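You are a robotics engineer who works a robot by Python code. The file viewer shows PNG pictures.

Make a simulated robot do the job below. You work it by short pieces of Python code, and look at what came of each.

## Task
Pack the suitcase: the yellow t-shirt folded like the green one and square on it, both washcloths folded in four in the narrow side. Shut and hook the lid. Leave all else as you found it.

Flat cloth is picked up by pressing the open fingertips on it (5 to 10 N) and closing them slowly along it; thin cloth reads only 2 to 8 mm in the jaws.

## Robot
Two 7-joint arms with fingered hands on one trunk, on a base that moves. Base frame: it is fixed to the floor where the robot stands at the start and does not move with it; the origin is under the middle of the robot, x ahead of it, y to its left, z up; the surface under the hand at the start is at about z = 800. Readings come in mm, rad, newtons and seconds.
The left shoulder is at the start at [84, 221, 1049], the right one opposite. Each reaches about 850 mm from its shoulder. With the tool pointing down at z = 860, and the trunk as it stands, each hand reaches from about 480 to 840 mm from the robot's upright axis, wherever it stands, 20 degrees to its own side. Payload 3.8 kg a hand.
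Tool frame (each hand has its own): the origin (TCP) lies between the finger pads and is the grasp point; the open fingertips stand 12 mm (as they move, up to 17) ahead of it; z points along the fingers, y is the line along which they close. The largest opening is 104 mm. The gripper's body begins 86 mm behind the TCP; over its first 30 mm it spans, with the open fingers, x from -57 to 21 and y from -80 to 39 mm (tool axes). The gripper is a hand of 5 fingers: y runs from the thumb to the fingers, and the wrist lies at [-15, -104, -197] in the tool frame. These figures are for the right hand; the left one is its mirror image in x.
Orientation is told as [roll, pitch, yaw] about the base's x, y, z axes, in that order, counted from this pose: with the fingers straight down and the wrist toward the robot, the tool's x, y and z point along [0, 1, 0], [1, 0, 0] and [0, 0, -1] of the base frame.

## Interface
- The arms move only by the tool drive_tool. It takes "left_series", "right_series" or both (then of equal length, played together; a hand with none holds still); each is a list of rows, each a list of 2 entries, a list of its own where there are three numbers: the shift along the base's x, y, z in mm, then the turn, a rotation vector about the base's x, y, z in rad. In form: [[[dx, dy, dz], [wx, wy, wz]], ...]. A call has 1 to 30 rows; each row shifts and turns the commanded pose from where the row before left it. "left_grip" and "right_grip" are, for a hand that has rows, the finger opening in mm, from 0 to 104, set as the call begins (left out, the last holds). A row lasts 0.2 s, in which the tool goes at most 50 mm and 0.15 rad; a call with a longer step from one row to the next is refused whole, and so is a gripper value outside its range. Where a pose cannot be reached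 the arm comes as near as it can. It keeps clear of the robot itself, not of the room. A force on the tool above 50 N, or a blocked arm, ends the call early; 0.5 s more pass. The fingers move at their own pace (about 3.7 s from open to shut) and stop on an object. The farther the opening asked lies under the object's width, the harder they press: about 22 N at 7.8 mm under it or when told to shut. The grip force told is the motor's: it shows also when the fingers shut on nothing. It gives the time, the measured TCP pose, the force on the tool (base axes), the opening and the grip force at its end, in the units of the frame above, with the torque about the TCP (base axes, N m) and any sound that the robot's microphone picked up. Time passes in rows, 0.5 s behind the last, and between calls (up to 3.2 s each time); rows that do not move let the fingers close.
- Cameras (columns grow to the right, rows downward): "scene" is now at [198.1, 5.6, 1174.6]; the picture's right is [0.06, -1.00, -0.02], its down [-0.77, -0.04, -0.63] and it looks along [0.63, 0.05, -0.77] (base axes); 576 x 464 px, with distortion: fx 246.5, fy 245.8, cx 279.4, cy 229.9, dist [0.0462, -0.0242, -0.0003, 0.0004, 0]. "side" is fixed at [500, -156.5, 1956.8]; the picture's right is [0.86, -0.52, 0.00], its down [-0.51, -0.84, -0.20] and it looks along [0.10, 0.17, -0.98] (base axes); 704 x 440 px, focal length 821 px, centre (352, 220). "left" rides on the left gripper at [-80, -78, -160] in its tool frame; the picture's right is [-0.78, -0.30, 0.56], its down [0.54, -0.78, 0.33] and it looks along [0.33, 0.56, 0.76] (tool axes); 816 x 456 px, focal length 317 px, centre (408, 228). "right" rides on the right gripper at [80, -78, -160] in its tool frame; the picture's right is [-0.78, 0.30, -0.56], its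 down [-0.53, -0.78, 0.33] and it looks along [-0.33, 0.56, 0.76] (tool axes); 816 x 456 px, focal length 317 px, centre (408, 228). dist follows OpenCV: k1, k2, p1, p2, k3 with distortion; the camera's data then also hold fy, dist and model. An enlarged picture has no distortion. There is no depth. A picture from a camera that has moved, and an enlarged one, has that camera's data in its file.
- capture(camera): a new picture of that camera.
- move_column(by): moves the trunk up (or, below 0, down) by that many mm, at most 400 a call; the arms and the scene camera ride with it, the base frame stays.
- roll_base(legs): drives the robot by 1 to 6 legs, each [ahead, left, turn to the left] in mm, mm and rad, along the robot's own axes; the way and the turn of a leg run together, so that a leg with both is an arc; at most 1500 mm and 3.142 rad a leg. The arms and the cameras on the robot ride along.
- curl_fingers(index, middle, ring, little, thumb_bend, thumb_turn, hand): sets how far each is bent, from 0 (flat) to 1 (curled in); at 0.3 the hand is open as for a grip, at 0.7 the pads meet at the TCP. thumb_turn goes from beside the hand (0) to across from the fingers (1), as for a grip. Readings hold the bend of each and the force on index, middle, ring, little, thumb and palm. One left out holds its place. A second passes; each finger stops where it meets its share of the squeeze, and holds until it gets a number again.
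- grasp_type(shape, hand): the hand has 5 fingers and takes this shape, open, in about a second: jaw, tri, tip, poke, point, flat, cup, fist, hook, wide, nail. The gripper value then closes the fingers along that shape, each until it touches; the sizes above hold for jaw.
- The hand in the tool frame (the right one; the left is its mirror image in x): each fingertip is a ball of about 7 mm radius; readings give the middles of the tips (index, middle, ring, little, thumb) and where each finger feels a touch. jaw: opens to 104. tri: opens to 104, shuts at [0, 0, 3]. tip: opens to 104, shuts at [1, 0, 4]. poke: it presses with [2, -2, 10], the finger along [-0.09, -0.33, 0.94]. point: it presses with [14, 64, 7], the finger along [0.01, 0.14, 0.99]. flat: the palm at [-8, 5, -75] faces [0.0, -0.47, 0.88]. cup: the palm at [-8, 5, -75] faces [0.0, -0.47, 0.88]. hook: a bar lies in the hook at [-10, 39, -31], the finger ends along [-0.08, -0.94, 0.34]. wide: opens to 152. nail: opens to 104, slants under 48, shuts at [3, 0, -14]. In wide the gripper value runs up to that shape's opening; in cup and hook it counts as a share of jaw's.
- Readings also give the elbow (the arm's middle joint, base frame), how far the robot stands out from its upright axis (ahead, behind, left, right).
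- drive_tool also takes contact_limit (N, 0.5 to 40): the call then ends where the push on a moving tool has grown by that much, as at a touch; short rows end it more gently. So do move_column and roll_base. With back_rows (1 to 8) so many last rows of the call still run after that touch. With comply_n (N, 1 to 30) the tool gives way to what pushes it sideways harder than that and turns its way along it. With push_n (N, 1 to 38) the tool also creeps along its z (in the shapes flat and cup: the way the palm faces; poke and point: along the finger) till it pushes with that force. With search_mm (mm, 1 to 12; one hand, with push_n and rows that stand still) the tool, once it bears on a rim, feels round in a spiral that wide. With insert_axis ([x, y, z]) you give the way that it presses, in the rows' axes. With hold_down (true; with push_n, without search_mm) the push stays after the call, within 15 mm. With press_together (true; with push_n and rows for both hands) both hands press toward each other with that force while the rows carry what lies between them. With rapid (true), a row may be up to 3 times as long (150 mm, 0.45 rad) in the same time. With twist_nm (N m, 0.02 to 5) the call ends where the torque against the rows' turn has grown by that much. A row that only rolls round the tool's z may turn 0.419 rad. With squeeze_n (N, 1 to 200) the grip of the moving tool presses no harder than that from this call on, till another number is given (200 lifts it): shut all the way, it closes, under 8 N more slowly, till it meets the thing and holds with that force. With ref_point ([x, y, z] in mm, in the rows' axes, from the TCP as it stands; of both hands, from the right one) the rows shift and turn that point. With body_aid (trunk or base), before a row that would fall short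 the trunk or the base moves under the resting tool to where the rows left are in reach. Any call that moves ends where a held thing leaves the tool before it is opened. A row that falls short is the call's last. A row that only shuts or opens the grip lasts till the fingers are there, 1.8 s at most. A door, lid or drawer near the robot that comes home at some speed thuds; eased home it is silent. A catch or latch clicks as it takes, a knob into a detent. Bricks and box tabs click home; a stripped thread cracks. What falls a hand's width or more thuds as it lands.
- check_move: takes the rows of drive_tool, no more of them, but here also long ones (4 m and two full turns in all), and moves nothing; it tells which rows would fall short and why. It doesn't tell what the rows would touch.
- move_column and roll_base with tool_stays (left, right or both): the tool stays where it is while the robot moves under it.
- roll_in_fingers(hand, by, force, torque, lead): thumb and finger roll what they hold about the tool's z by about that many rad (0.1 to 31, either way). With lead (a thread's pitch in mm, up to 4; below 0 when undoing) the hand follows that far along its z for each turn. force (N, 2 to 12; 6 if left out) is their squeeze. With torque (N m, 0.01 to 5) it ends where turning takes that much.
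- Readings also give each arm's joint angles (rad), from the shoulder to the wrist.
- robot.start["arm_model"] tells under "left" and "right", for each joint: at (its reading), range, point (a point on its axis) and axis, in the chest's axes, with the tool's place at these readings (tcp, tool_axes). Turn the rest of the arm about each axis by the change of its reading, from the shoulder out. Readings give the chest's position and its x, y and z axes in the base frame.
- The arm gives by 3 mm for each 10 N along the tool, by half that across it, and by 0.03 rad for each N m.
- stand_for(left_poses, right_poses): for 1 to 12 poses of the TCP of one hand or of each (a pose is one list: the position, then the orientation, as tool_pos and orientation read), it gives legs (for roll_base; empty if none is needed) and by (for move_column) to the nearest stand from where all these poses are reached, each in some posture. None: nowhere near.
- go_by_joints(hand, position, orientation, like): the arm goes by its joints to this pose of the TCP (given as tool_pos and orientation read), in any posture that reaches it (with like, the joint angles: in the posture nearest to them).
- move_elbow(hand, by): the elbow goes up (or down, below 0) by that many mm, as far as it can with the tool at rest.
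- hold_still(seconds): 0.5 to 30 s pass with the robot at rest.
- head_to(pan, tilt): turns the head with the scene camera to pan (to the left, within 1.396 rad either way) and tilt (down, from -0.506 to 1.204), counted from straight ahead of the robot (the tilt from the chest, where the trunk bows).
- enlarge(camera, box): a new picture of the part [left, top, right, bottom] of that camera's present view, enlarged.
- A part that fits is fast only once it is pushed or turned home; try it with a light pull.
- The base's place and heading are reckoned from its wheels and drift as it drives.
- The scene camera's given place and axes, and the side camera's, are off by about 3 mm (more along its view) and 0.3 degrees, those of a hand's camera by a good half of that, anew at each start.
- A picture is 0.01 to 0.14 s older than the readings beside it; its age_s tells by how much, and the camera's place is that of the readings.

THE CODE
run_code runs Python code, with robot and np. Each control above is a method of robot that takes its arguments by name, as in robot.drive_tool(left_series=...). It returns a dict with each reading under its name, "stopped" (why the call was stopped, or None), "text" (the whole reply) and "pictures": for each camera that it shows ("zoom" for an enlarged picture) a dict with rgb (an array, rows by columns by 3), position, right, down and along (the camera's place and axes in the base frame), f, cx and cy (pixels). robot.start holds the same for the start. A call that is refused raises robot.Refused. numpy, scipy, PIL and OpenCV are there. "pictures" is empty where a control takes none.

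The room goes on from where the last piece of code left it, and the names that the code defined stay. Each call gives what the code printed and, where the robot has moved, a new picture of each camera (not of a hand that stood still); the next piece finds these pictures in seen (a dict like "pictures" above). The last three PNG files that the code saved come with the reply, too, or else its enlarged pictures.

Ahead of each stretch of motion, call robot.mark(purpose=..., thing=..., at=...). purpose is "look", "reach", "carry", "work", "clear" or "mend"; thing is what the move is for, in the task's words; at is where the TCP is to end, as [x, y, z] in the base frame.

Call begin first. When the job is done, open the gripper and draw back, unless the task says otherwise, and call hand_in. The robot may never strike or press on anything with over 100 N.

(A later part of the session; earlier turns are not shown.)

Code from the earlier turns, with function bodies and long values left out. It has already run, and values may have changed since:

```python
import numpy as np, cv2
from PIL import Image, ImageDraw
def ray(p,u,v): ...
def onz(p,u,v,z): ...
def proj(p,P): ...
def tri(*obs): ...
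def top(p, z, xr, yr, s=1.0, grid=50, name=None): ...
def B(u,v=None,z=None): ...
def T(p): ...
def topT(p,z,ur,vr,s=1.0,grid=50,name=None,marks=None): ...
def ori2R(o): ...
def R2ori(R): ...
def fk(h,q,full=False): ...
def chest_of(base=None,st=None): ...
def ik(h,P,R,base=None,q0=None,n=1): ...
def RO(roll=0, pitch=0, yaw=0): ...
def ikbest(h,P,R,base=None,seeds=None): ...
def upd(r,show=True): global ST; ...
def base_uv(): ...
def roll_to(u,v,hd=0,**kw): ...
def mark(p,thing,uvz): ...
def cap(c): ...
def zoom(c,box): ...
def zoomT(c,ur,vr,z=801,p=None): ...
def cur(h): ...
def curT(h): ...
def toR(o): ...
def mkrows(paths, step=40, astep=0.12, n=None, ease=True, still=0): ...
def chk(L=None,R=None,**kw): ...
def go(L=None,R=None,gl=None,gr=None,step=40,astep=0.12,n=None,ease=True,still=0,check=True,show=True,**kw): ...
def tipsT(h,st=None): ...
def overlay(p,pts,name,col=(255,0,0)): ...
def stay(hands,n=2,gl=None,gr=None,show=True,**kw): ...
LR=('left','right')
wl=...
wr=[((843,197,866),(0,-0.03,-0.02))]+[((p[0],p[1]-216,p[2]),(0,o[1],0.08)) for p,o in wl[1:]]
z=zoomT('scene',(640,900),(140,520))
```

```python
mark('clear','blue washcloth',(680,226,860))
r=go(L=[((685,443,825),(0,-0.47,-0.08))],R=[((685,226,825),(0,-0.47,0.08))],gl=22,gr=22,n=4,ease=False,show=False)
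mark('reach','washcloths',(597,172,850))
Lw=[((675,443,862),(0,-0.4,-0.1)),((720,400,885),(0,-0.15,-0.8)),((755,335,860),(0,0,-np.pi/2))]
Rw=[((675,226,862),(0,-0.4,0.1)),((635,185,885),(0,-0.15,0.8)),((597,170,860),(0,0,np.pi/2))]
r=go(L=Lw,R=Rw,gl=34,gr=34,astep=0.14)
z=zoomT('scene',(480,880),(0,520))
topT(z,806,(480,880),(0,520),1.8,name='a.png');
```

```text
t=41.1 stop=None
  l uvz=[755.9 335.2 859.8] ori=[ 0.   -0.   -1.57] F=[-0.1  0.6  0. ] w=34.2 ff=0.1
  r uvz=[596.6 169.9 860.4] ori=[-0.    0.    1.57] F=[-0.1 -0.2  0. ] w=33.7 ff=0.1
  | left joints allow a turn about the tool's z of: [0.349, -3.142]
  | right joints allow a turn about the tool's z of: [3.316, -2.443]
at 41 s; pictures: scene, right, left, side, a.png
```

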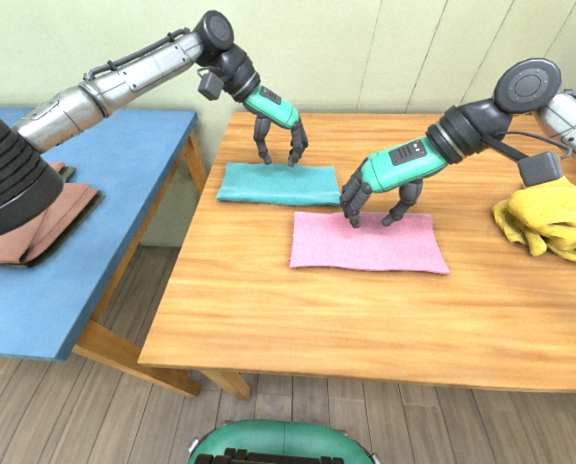

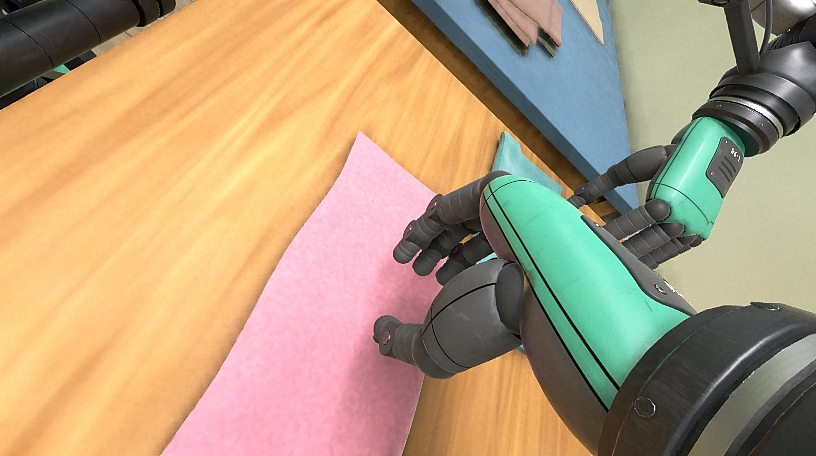

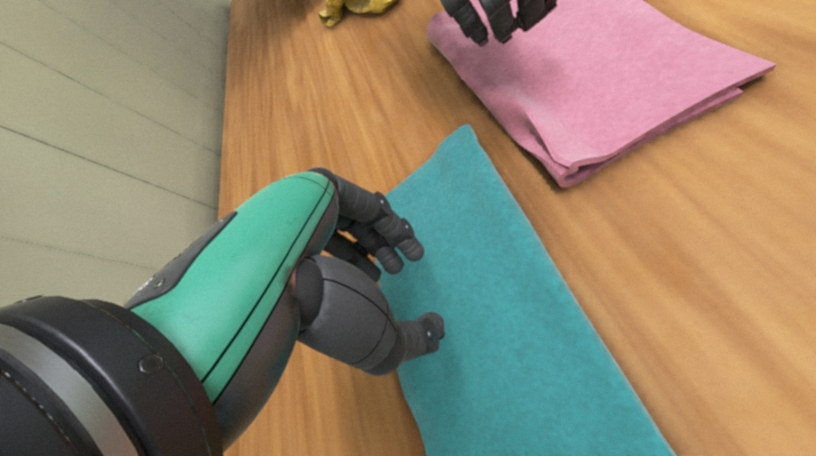

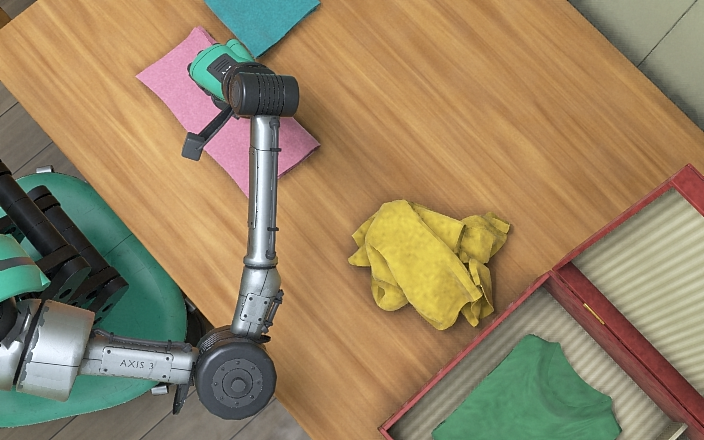

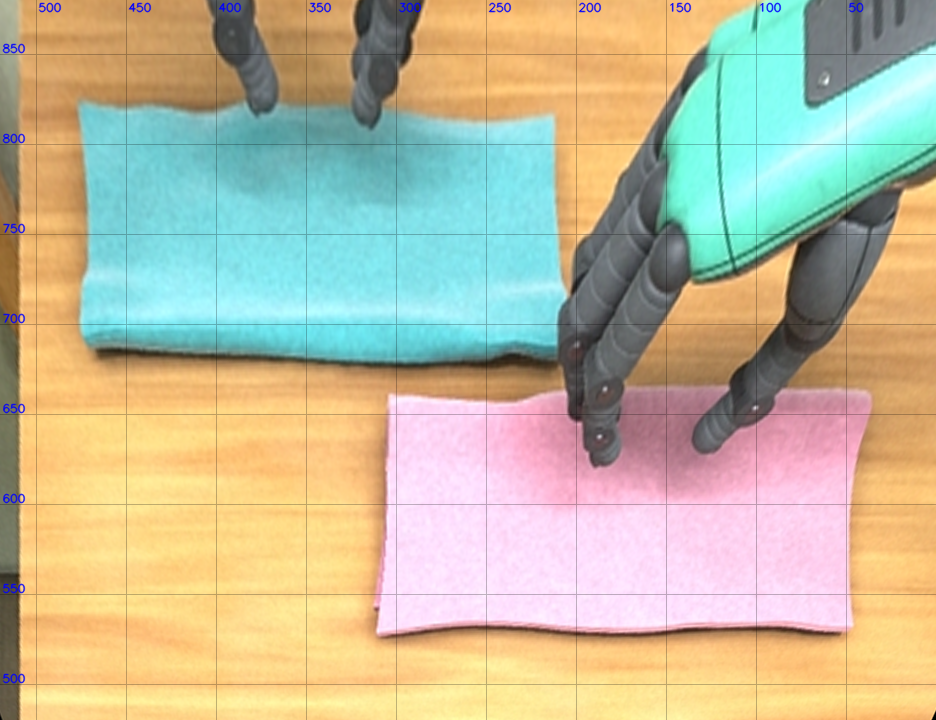

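```python
overlay(z,np.r_[tipsT('left'),tipsT('right')],'a.png')
r=go(L=[((752,335,822),None)],R=[((591,171,822),None)],step=20,show=False)
r=stay(LR,4,push_n=8)
r=stay(LR,6,gl=0,gr=0,push_n=8)
z=zoomT('scene',(480,880),(0,520)); Image.fromarray(z['rgb']).save('b.png')
```

```text
t=43.3 stop=None
  l uvz=[750.9 334.6 813.2] ori=[ 0.   -0.   -1.57] F=[0.7 0.5 5.9] w=34.6 ff=0.1
  r uvz=[591.  171.2 816.9] ori=[-0.01 -0.    1.57] F=[ 0.2 -0.4  7.3] w=34.9 ff=0.1
  | left joints allow a turn about the tool's z of: [0.349, -3.142]
  | right joints allow a turn about the tool's z of: [3.316, -2.443]
t=46.5 stop=None
  l uvz=[751.7 334.8 813.9] ori=[ 0.   -0.   -1.57] F=[0.6 1.5 8.5] w=0.0 ff=22.4
  r uvz=[591.2 171.4 817.4] ori=[-0.01  0.    1.57] F=[ 0.9 -0.2  6.9] w=0.0 ff=21.9
  | left joints allow a turn about the tool's z of: [0.349, -3.142]
  | right joints allow a turn about the tool's z of: [3.316, -2.443]
at 47 s; pictures: scene, right, left, side, a.png, b.png
```

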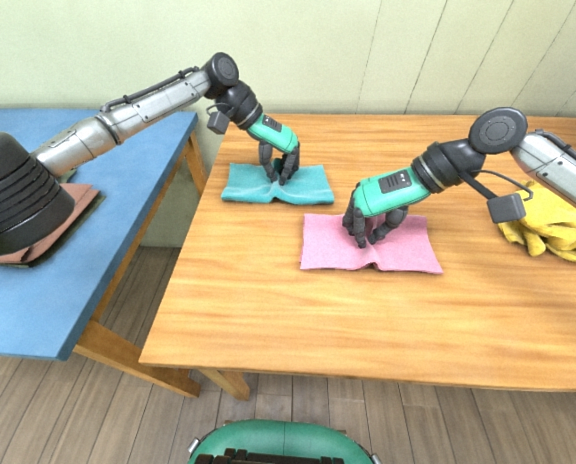

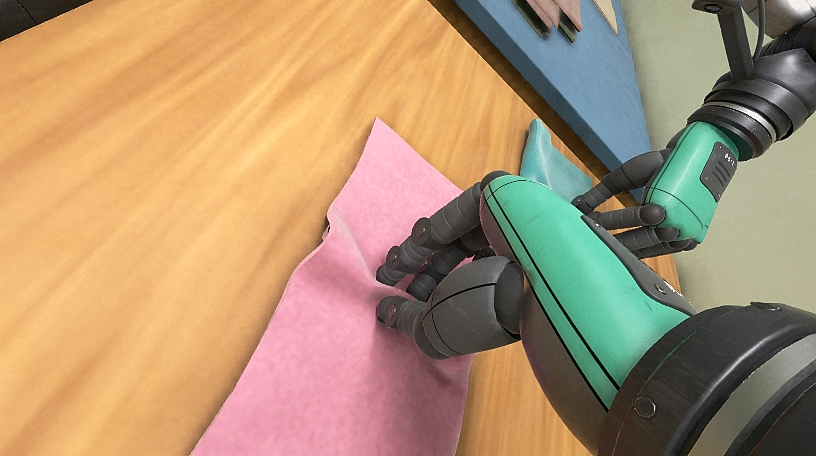

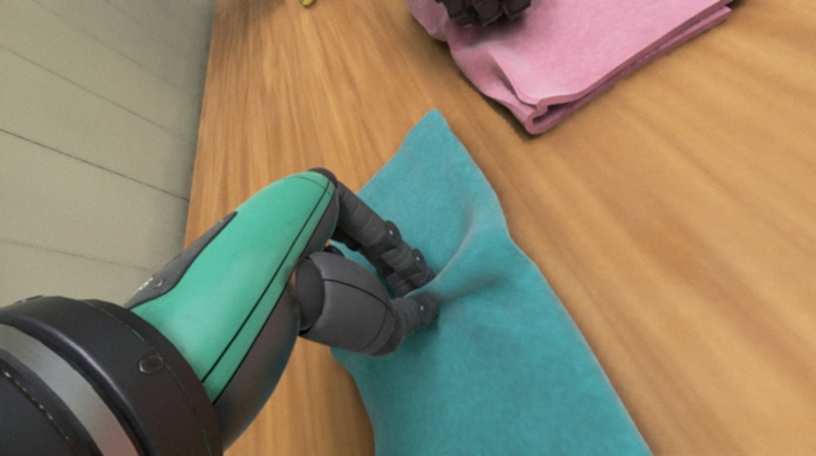

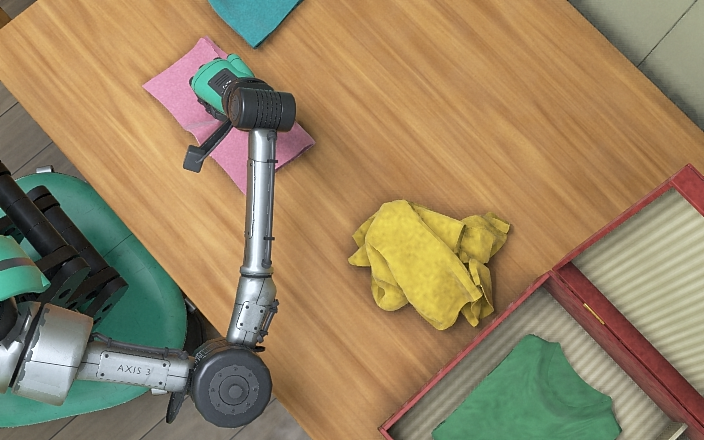

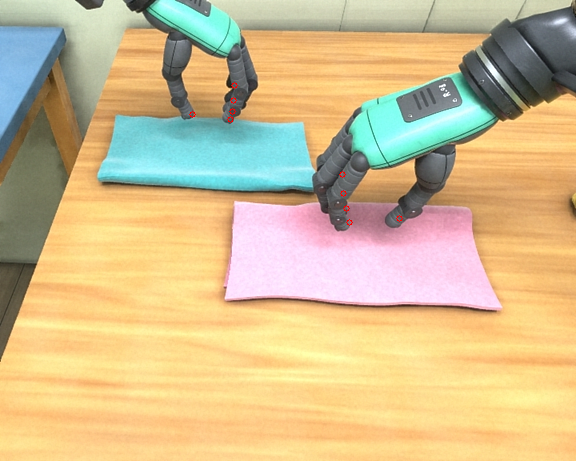

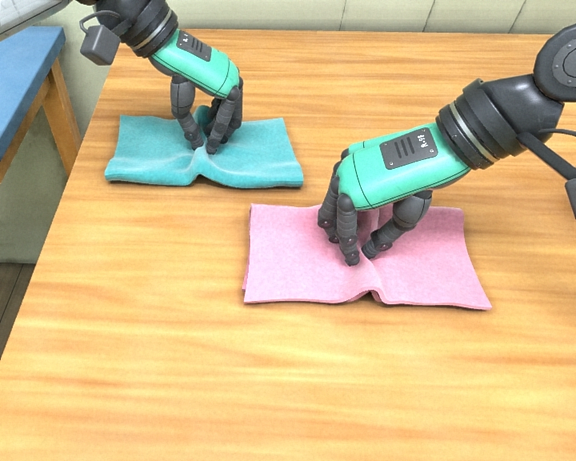

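```python
mark('carry','washcloths',(600,40,1020))
Lw=[((750,335,900),(0,0,-np.pi/2)),((735,335,975),(0,0,-1.3)),((670,350,1025),(0,0,-0.1))]
Rw=[((591,171,900),(0,0,np.pi/2)),((591,150,975),(0,0,1.3)),((610,30,1025),(0,0,0.1))]
r=go(L=Lw,R=Rw,step=30,astep=0.12)
z=zoomT('scene',(560,700),(-60,440),z=950)
```

```text
t=50.4 stop=None
  l uvz=[ 669.4  349.8 1019.7] ori=[-0.   0.  -0.1] F=[-0.   0.3 -0.2] w=0.0 ff=22.0
  r uvz=[ 610.4   29.3 1021.9] ori=[0.  0.  0.1] F=[ 0.   0.2 -0.7] w=0.0 ff=21.8
  | left joints allow a turn about the tool's z of: [2.443, -1.92]
  | right joints allow a turn about the tool's z of: [2.443, -2.618]
at 50 s; pictures: scene, right, left, side, 083_zoom.png
```

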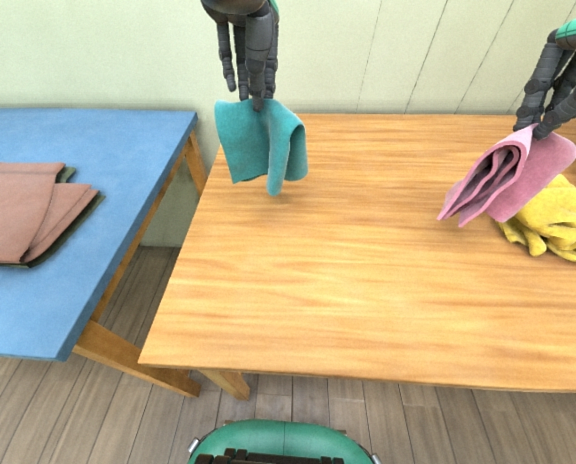

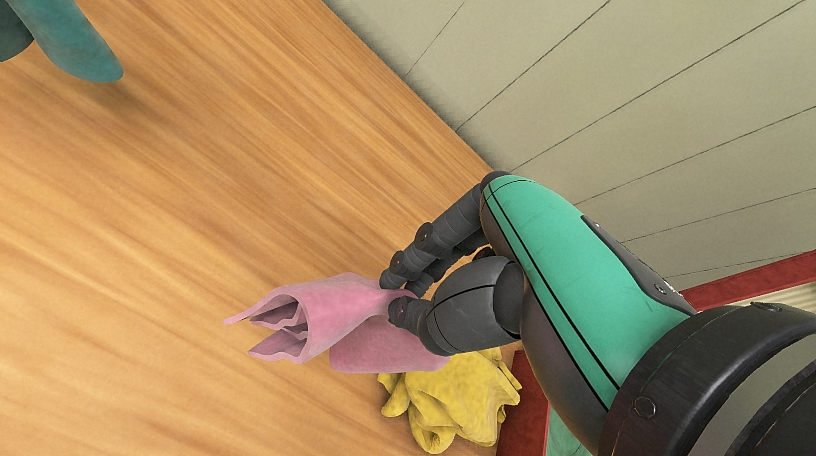

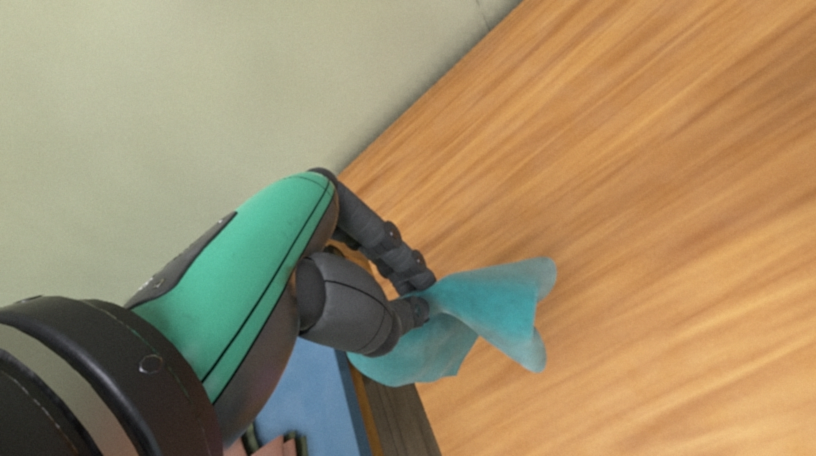

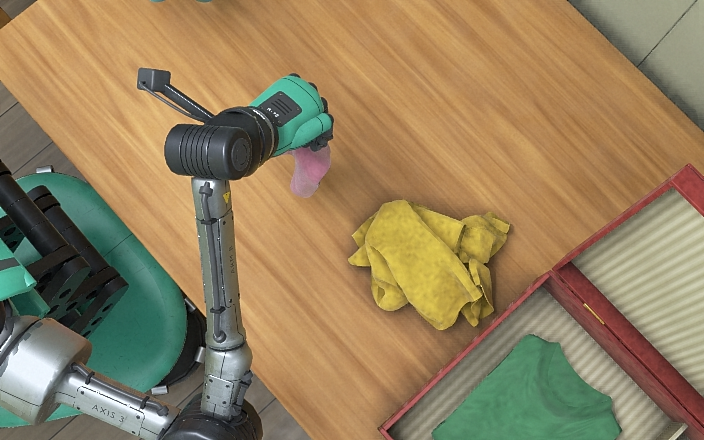

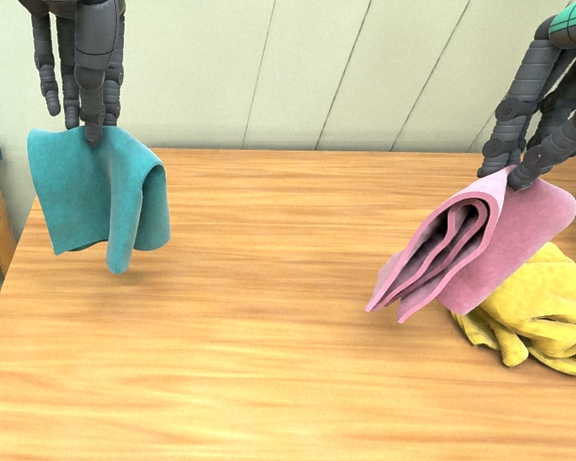

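```python
sc=seen['scene'];rc=seen['right'];lc=seen['left']
for o in ([(sc,273,195),(lc,540,371),(rc,118,78)],[(sc,306,176),(lc,552,260)],[(sc,438,220),(rc,224,322)],[(sc,459,227),(rc,249,353)]):
    X,e=tri(*o); print(T(X).round(1),e)
```

```text
[650.5 328.9 865.2] [17.0, 40.8, 52.3]
[682.5 281.6 880. ] [3.9, 3.9]
[563.9  96.  898. ] [0.9, 0.9]
[555.2  67.4 893.5] [1.6, 1.6]
at 50 s; pictures: none, as the robot has not moved
```

```python
mark('carry','washcloths',(650,-660,1060))
r=go(L=[((710,215,1065),(0,-0.1,-0.05))],R=[((610,-35,1060),(0,0,0.05))],step=30,show=False)
r=roll_to(50,-565)
```

```text
t=57.5 stop=None
  l uvz=[ 646.1 -660.2 1064.9] ori=[ 0.   -0.1  -0.05] F=[-0.   0.4 -0.5] w=0.0 ff=22.1
  r uvz=[ 547.1 -911.5 1059. ] ori=[0.   0.   0.06] F=[ 0.   0.2 -0.5] w=0.0 ff=21.7
base (array([  47., -577.]), 0.007)
at 58 s; pictures: scene, right, left, side
```

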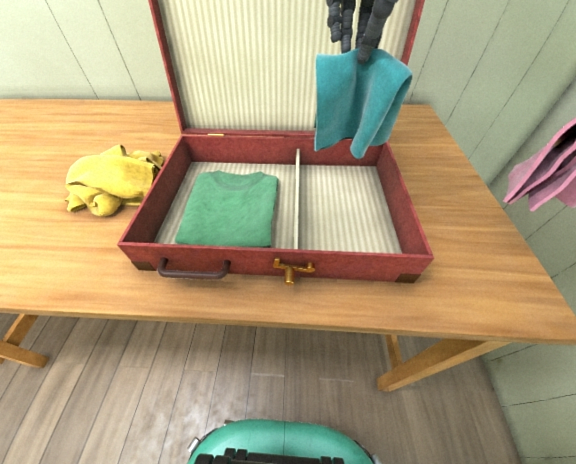

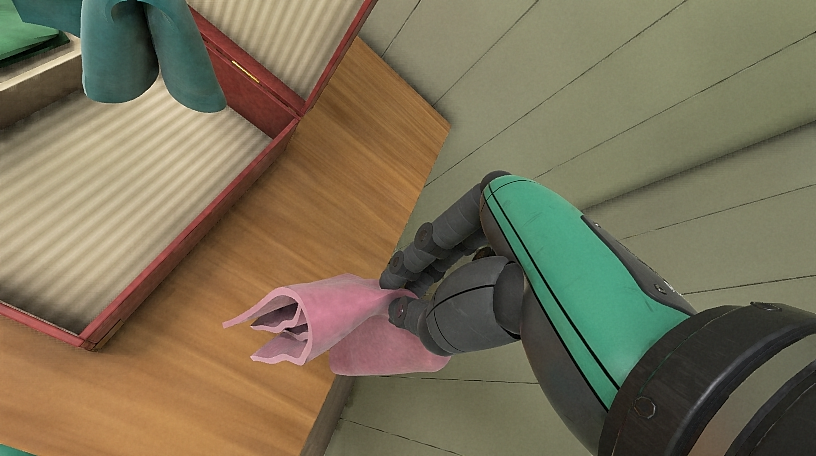

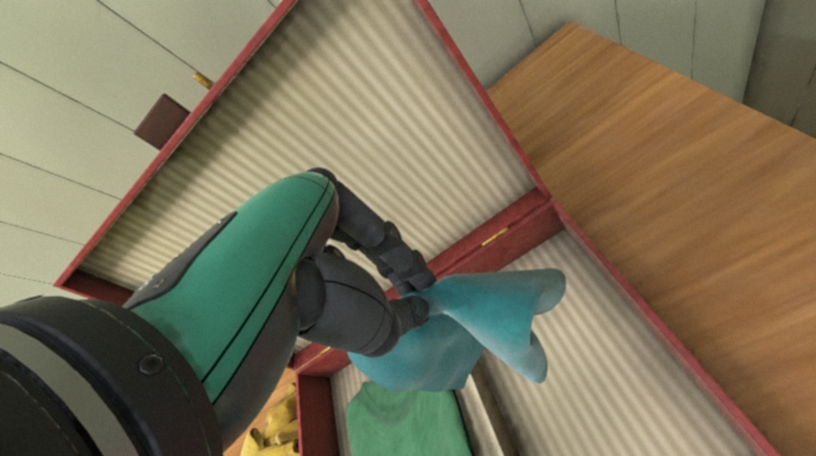

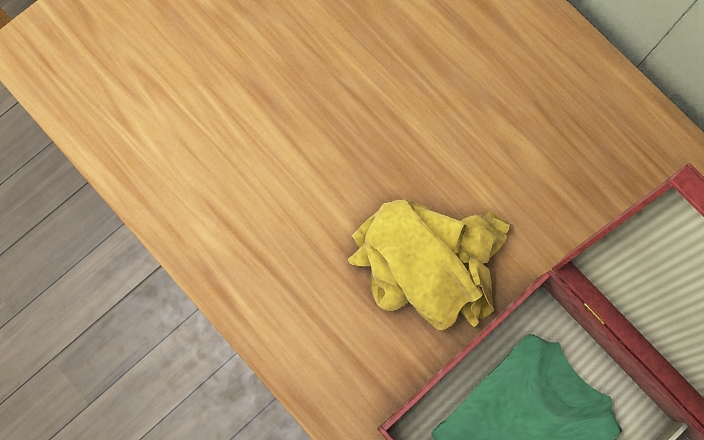

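```python
sc=seen['scene'];rc=seen['right'];lc=seen['left']
for n,o in dict(FRrim=[(sc,434,258),(rc,80,347)],BRrim=[(rc,298,119),(lc,556,203)],BRfloor=[(sc,376,166),(rc,272,137),(lc,565,230)]).items():
    X,e=tri(*o); print(n,T(X).round(1),e)
z=zoom('scene',[110,110,440,300]); CASE1=z
topT(z,875,(400,800),(-800,-260),1.8,name='a.png')
topT(z,808,(400,800),(-800,-260),1.8,name='b.png')
Image.fromarray(zoom('right',[0,0,130,110])['rgb']).save('c.png')
```

```text
FRrim [ 452.2 -771.9  869.6] [1.2, 1.2]
BRrim [ 752.7 -770.4  878.8] [0.5, 0.5]
BRfloor [ 748.3 -757.7  815.7] [4.0, 6.6, 5.9]
at 60 s; pictures: a.png, b.png, c.png
```

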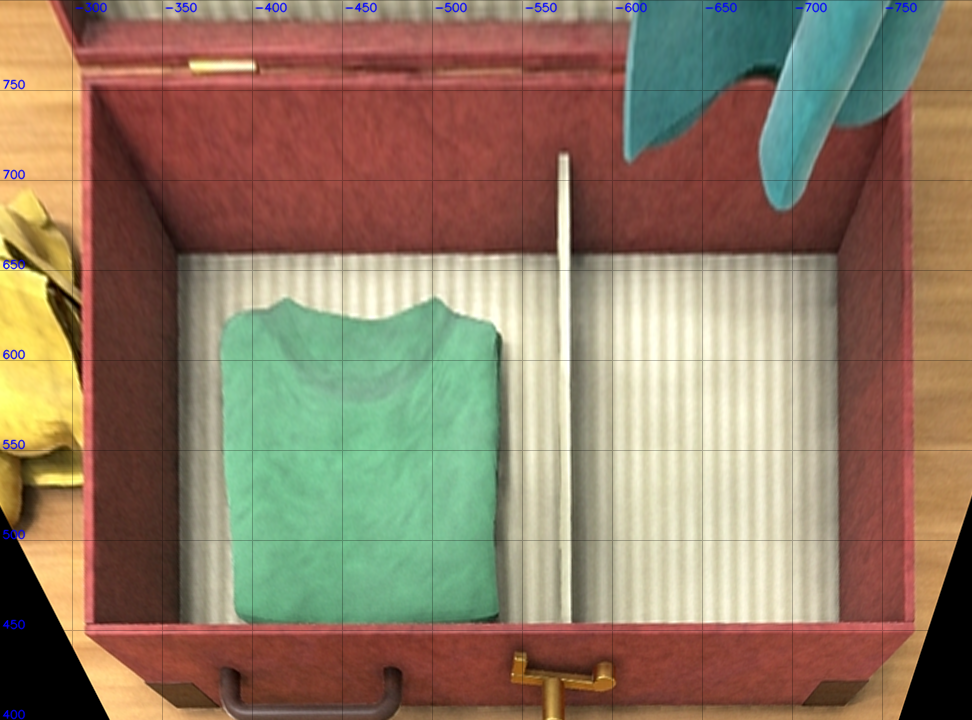

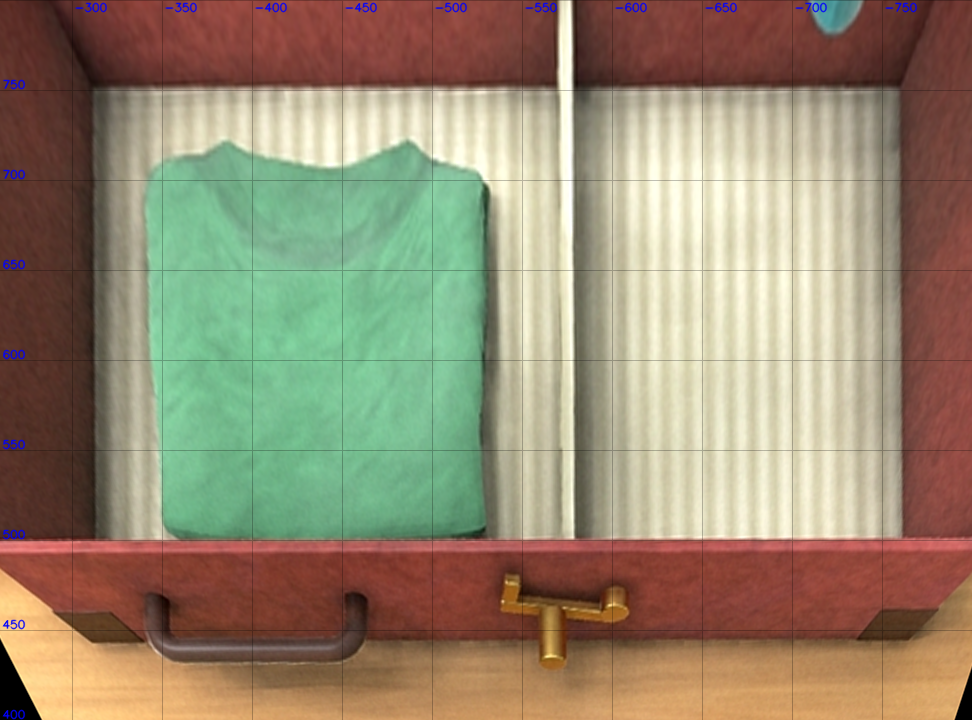

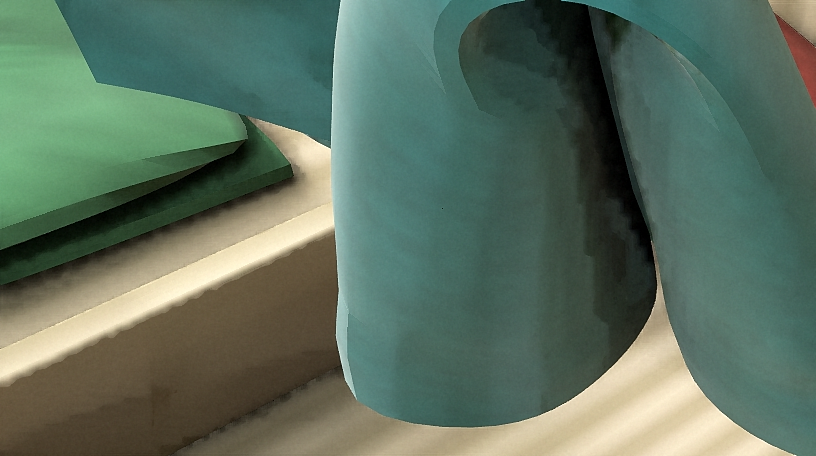

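```python
mark('carry','blue washcloth',(605,-672,828))
r=go(L=[((700,-670,1010),(0,-0.15,0)),((730,-672,962),(0,-0.2,0)),((712,-672,935),(0,-0.25,0)),((680,-672,905),(0,-0.3,0))],step=20)
z=zoom('scene',[270,110,440,270])
```

```text
t=63.1 stop=None
  l uvz=[ 679.4 -671.6  905. ] ori=[ 0.  -0.3 -0. ] F=[0.1 0.6 0.1] w=0.0 ff=22.1
  r uvz=[ 546.9 -911.1 1059.2] ori=[-0.    0.    0.06] F=[-0.2  0.1 -0.7] w=0.0 ff=22.5
  | left joints allow a turn about the tool's z of: [2.269, -1.222]
at 63 s; pictures: scene, left, side, 093_zoom.png
```

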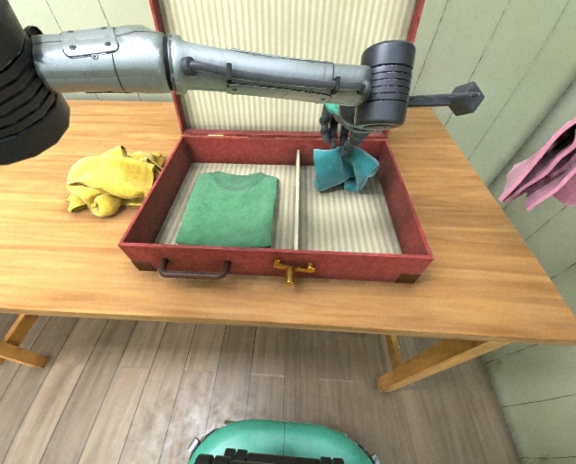

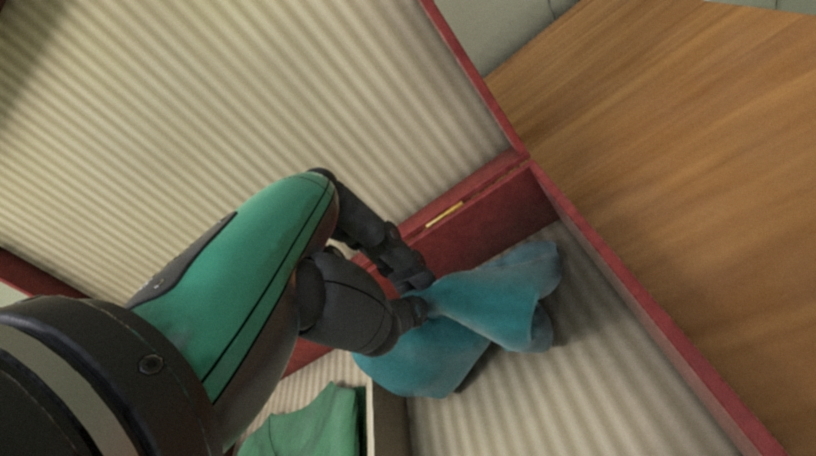

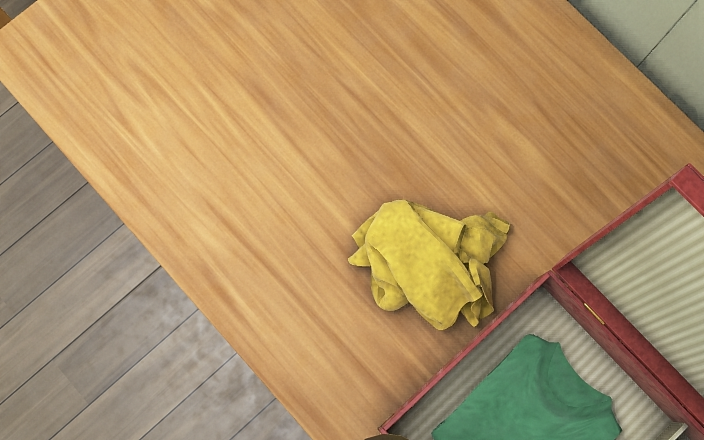

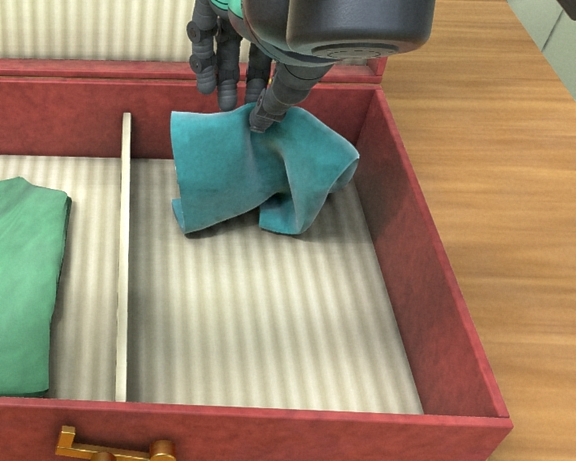

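```python
r=go(L=[((645,-672,892),(0,-0.33,0)),((612,-672,868),(0,-0.38,0))],step=16)
z=zoom('left',[330,220,650,456])
```

```text
t=66.0 stop=None
  l uvz=[ 611.8 -672.5  868.5] ori=[-0.01 -0.39  0.  ] F=[0.2 0.7 0. ] w=0.0 ff=22.1
  r uvz=[ 546.9 -911.  1059.1] ori=[-0.    0.    0.06] F=[ 0.   0.2 -0.6] w=0.0 ff=21.7
  | left joints allow a turn about the tool's z of: [1.222, -1.745]
at 66 s; pictures: scene, left, side, 097_zoom.png
```

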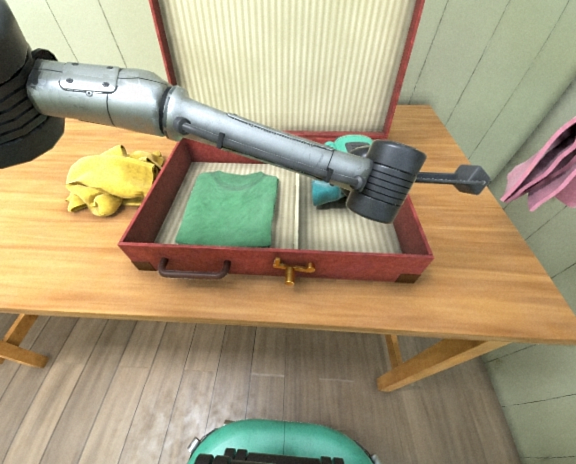

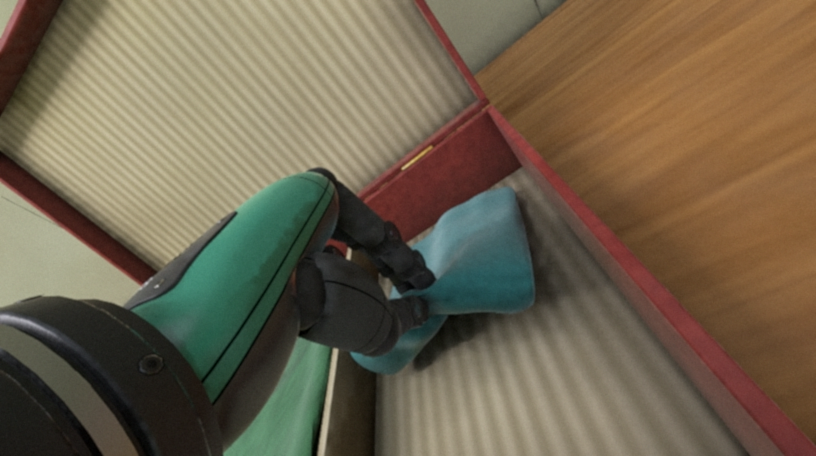

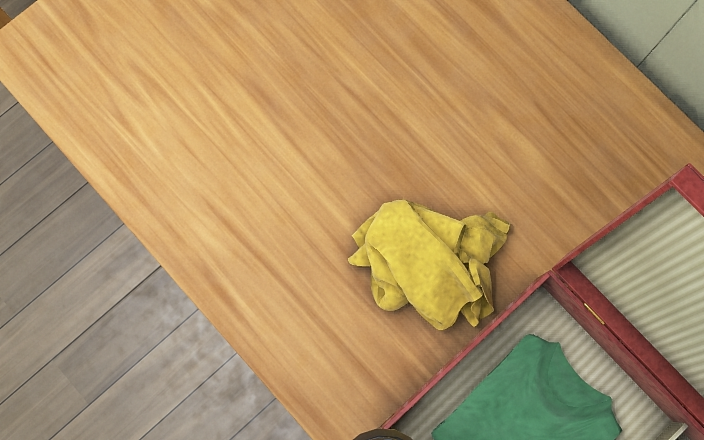

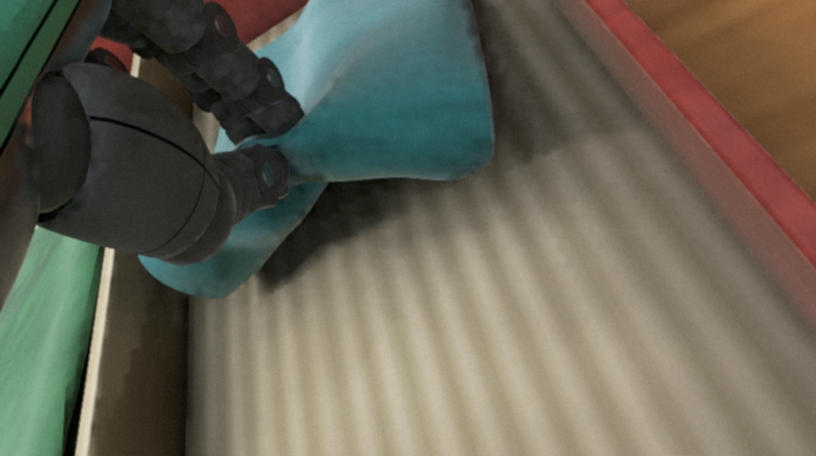

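```python
r=go(L=[((603,-672,846),(0,-0.4,0)),((598,-672,829),(0,-0.4,0))],step=14,show=False)
mark('clear','blue washcloth',(600,-400,1010))
r=go(L=[((594,-672,832),(0,-0.4,0))],gl=26,n=5,ease=False)
r=go(L=[((580,-672,875),(0,-0.35,0)),((570,-640,960),(0,-0.2,0)),((590,-400,1010),(0,0,0))],gl=40)
z=zoom('scene',[270,120,440,270])
topT(z,818,(440,780),(-790,-550),2.5,name='a.png');
```

```text
t=71.0 stop=None
  l uvz=[ 593.2 -671.3  831.3] ori=[ 0.  -0.4  0. ] F=[-0.2  0.5  0.1] w=26.2 ff=0.0
  r uvz=[ 546.9 -910.9 1059.3] ori=[-0.    0.    0.06] F=[-0.2  0.1 -0.6] w=0.0 ff=22.3
  | left joints allow a turn about the tool's z of: [1.571, -1.571]
t=74.0 stop=None
  l uvz=[ 590.5 -400.7 1010.1] ori=[ 0. -0. -0.] F=[-0.2  0.4 -0.2] w=38.5 ff=0.1
  r uvz=[ 547.  -911.1 1059.2] ori=[-0.    0.    0.06] F=[-0.1 -0.1 -0.5] w=0.0 ff=21.5
  | left joints allow a turn about the tool's z of: [2.443, -2.269]
at 74 s; pictures: scene, left, side, a.png
```

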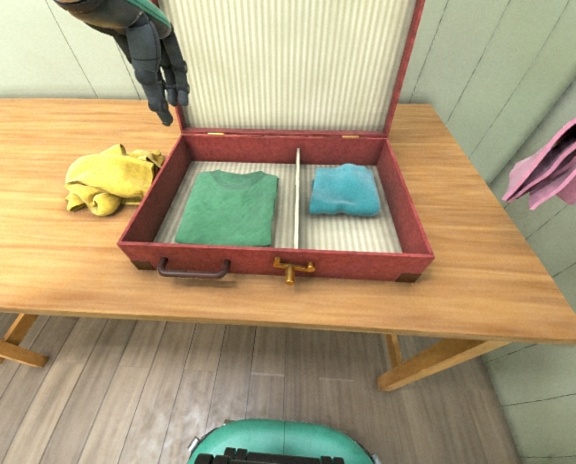

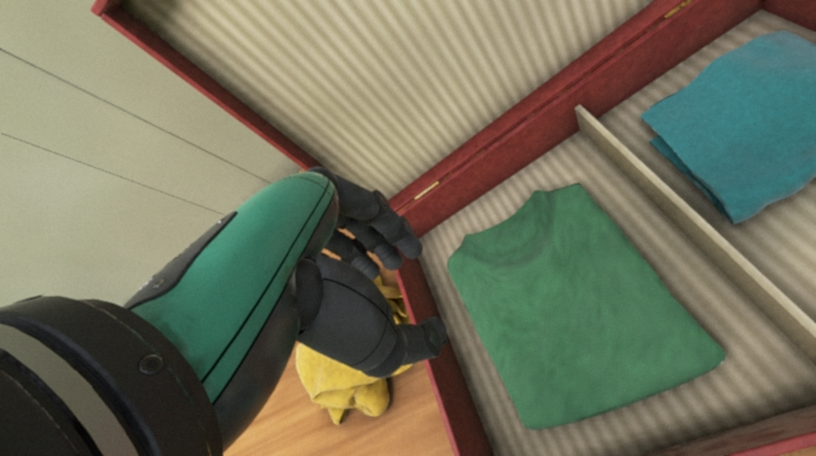

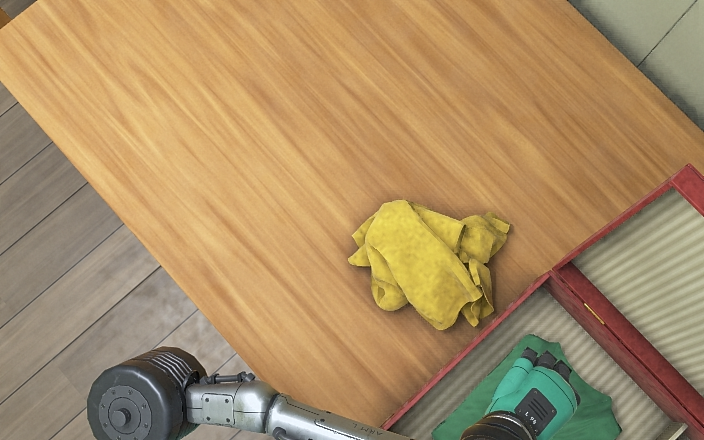

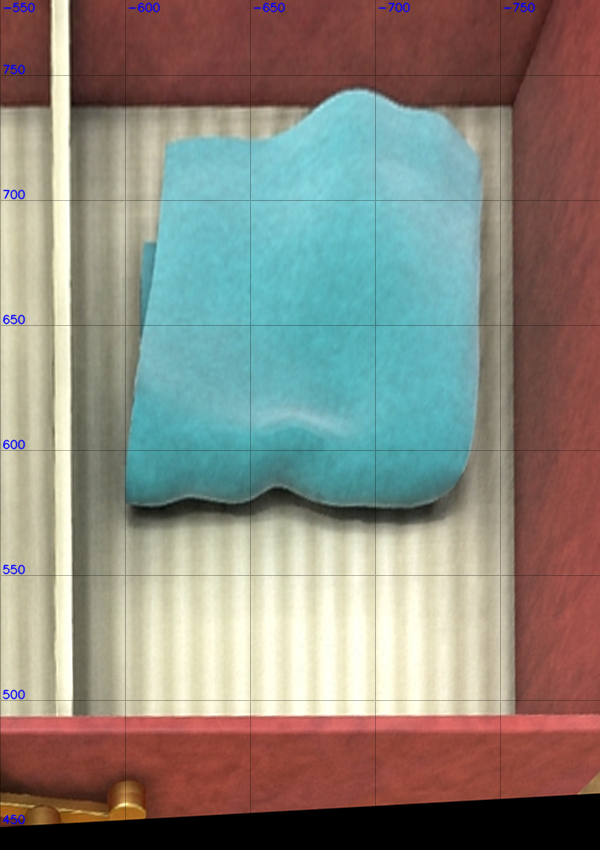

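```python
LG=cap('left')
z=zoom('left',[620,20,816,235])
z=zoomT('right',(560,760),(-760,-590),z=820)
z=zoom('left',[420,160,740,440]); GREEN_L=z
```

```text
at 74 s; pictures: 108_zoom.png, 110_zoom.png, 111_zoom.png
```

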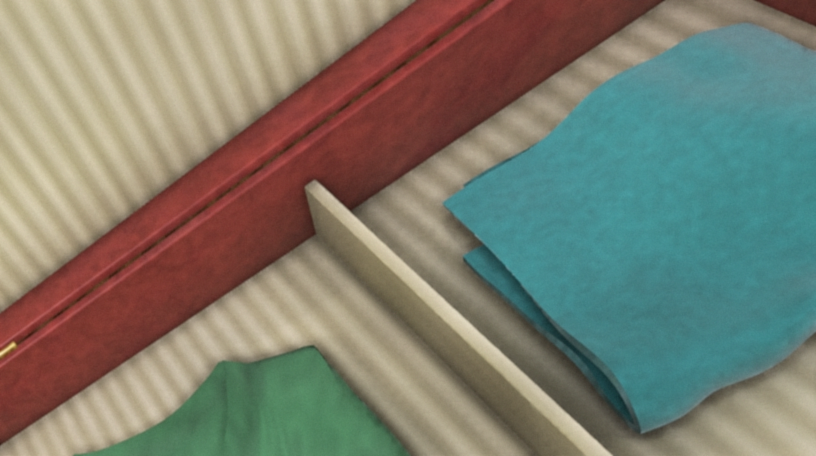

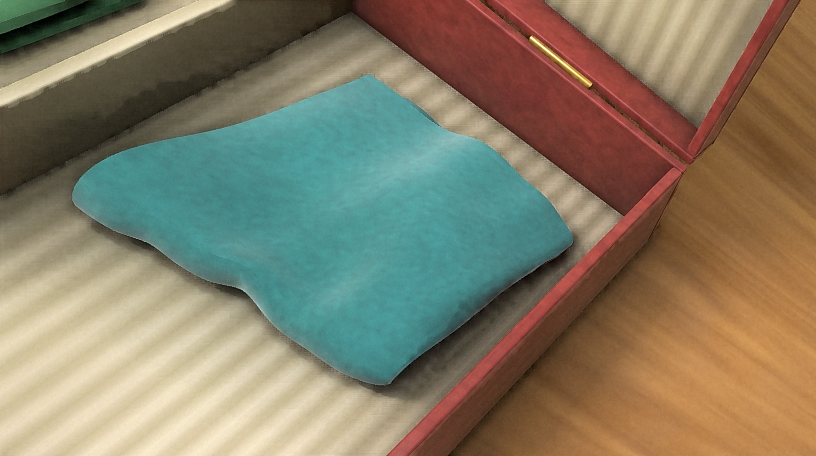

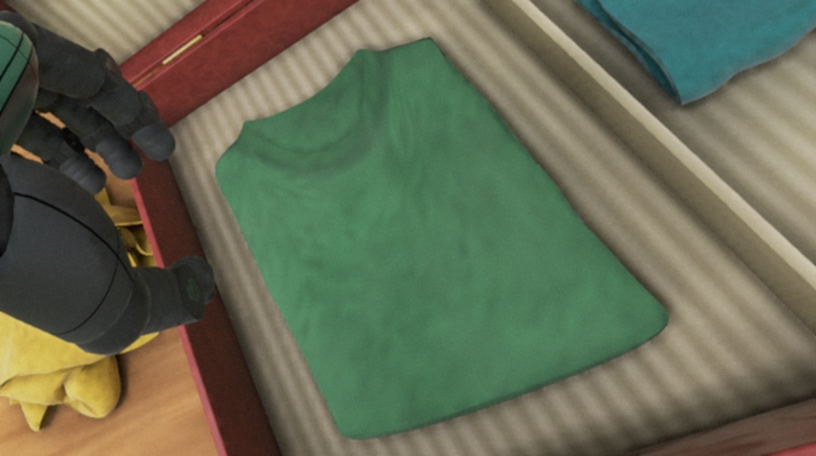

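```python
zl=zoom('left',[620,20,816,235]); zr=zoomT('right',(560,760),(-760,-590),z=820); zs=zoom('scene',[296,150,396,230])
Image.fromarray(zs['rgb']).save('a.png')
topT(LG,822,(440,780),(-600,-290),2.2,name='b.png')
topT(CASE1,822,(440,780),(-600,-290),2.2,name='c.png')
X,e=tri((zl,445,202),(zr,372,75)); print(T(X).round(1),e)
```

```text
[ 716.9 -622.4  822.6] [1.6, 1.6]
at 74 s; pictures: a.png, b.png, c.png
```

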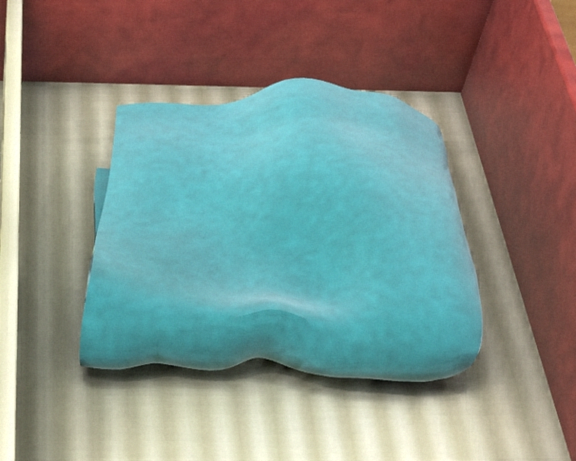

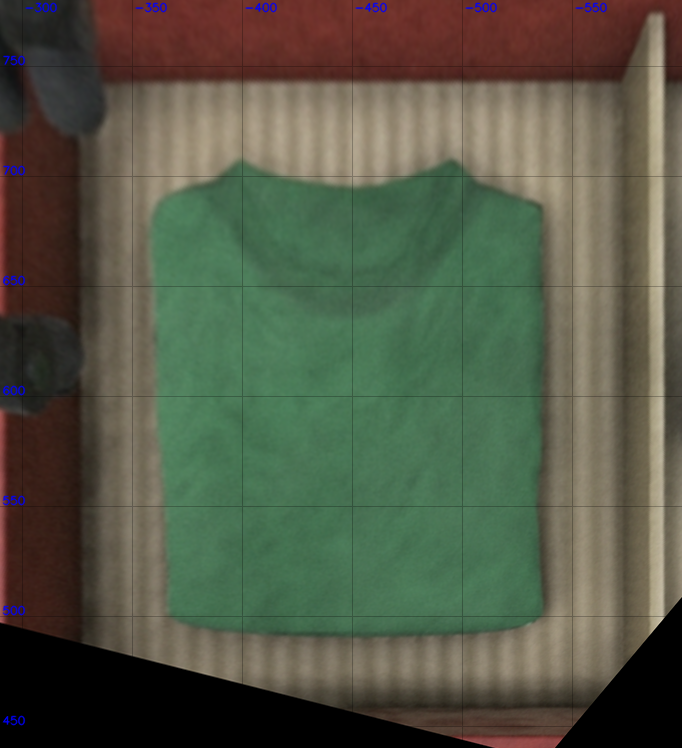

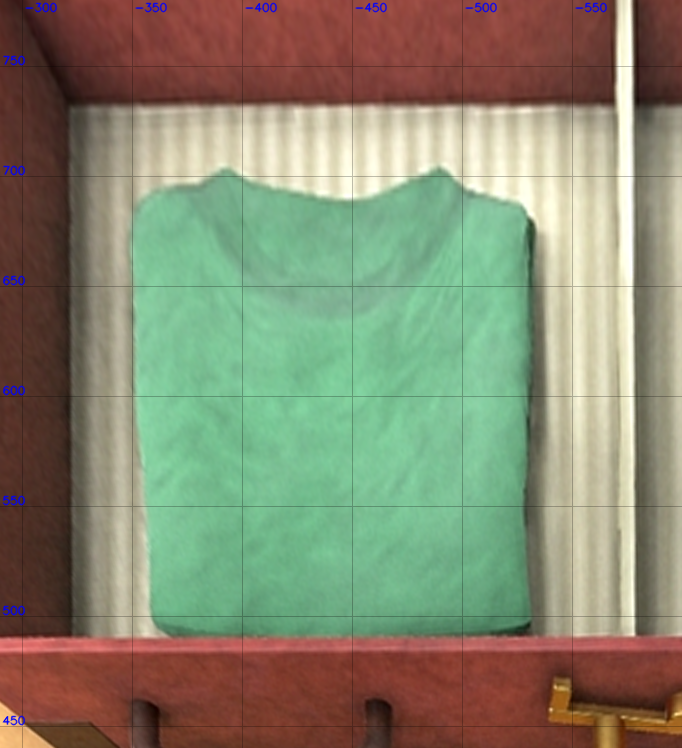

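```python
mark('mend','blue washcloth',(592,-687,822))
r=go(L=[((590,-620,960),(0,0,0)),((591,-687,880),(0,0,0)),((591,-687,828),(0,0,0))],gl=36,show=False)
r=stay(['left'],4,push_n=6)
r=stay(['left'],6,gl=0,push_n=6)
r=go(L=[((610,-687,880),None),((665,-680,972),(0,-0.1,0))],step=20)
z=zoom('scene',[280,80,420,220])
zr=zoomT('right',(600,740),(-760,-590),z=890)
```

```text
t=77.7 stop=None
  l uvz=[ 590.9 -686.3  826.2] ori=[0.   0.   0.01] F=[0.5 0.7 4. ] w=37.2 ff=0.0
  r uvz=[ 546.6 -910.7 1059.4] ori=[-0.    0.    0.06] F=[-0.2  0.1 -0.7] w=0.0 ff=22.3
  | left joints allow a turn about the tool's z of: [2.443, -1.222]
t=81.3 stop=None
  l uvz=[ 591.2 -686.5  826.5] ori=[0.   0.   0.01] F=[-0.5  1.9  6.8] w=0.0 ff=22.0
  r uvz=[ 546.2 -910.6 1059.7] ori=[-0.   -0.    0.06] F=[-0.1 -0.1 -0.8] w=0.0 ff=21.9
  | left joints allow a turn about the tool's z of: [2.443, -1.222]
t=83.7 stop=None
  l uvz=[ 665.3 -679.9  969.4] ori=[-0.01 -0.1   0.  ] F=[-0.4  0.1 -0.5] w=0.0 ff=21.8
  r uvz=[ 547.3 -910.8 1058.8] ori=[-0.    0.    0.06] F=[-0.1  0.  -0.5] w=0.0 ff=22.3
  | left joints allow a turn about the tool's z of: [1.745, -0.873]
at 84 s; pictures: scene, left, side, 122_zoom.png, 124_zoom.png
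```

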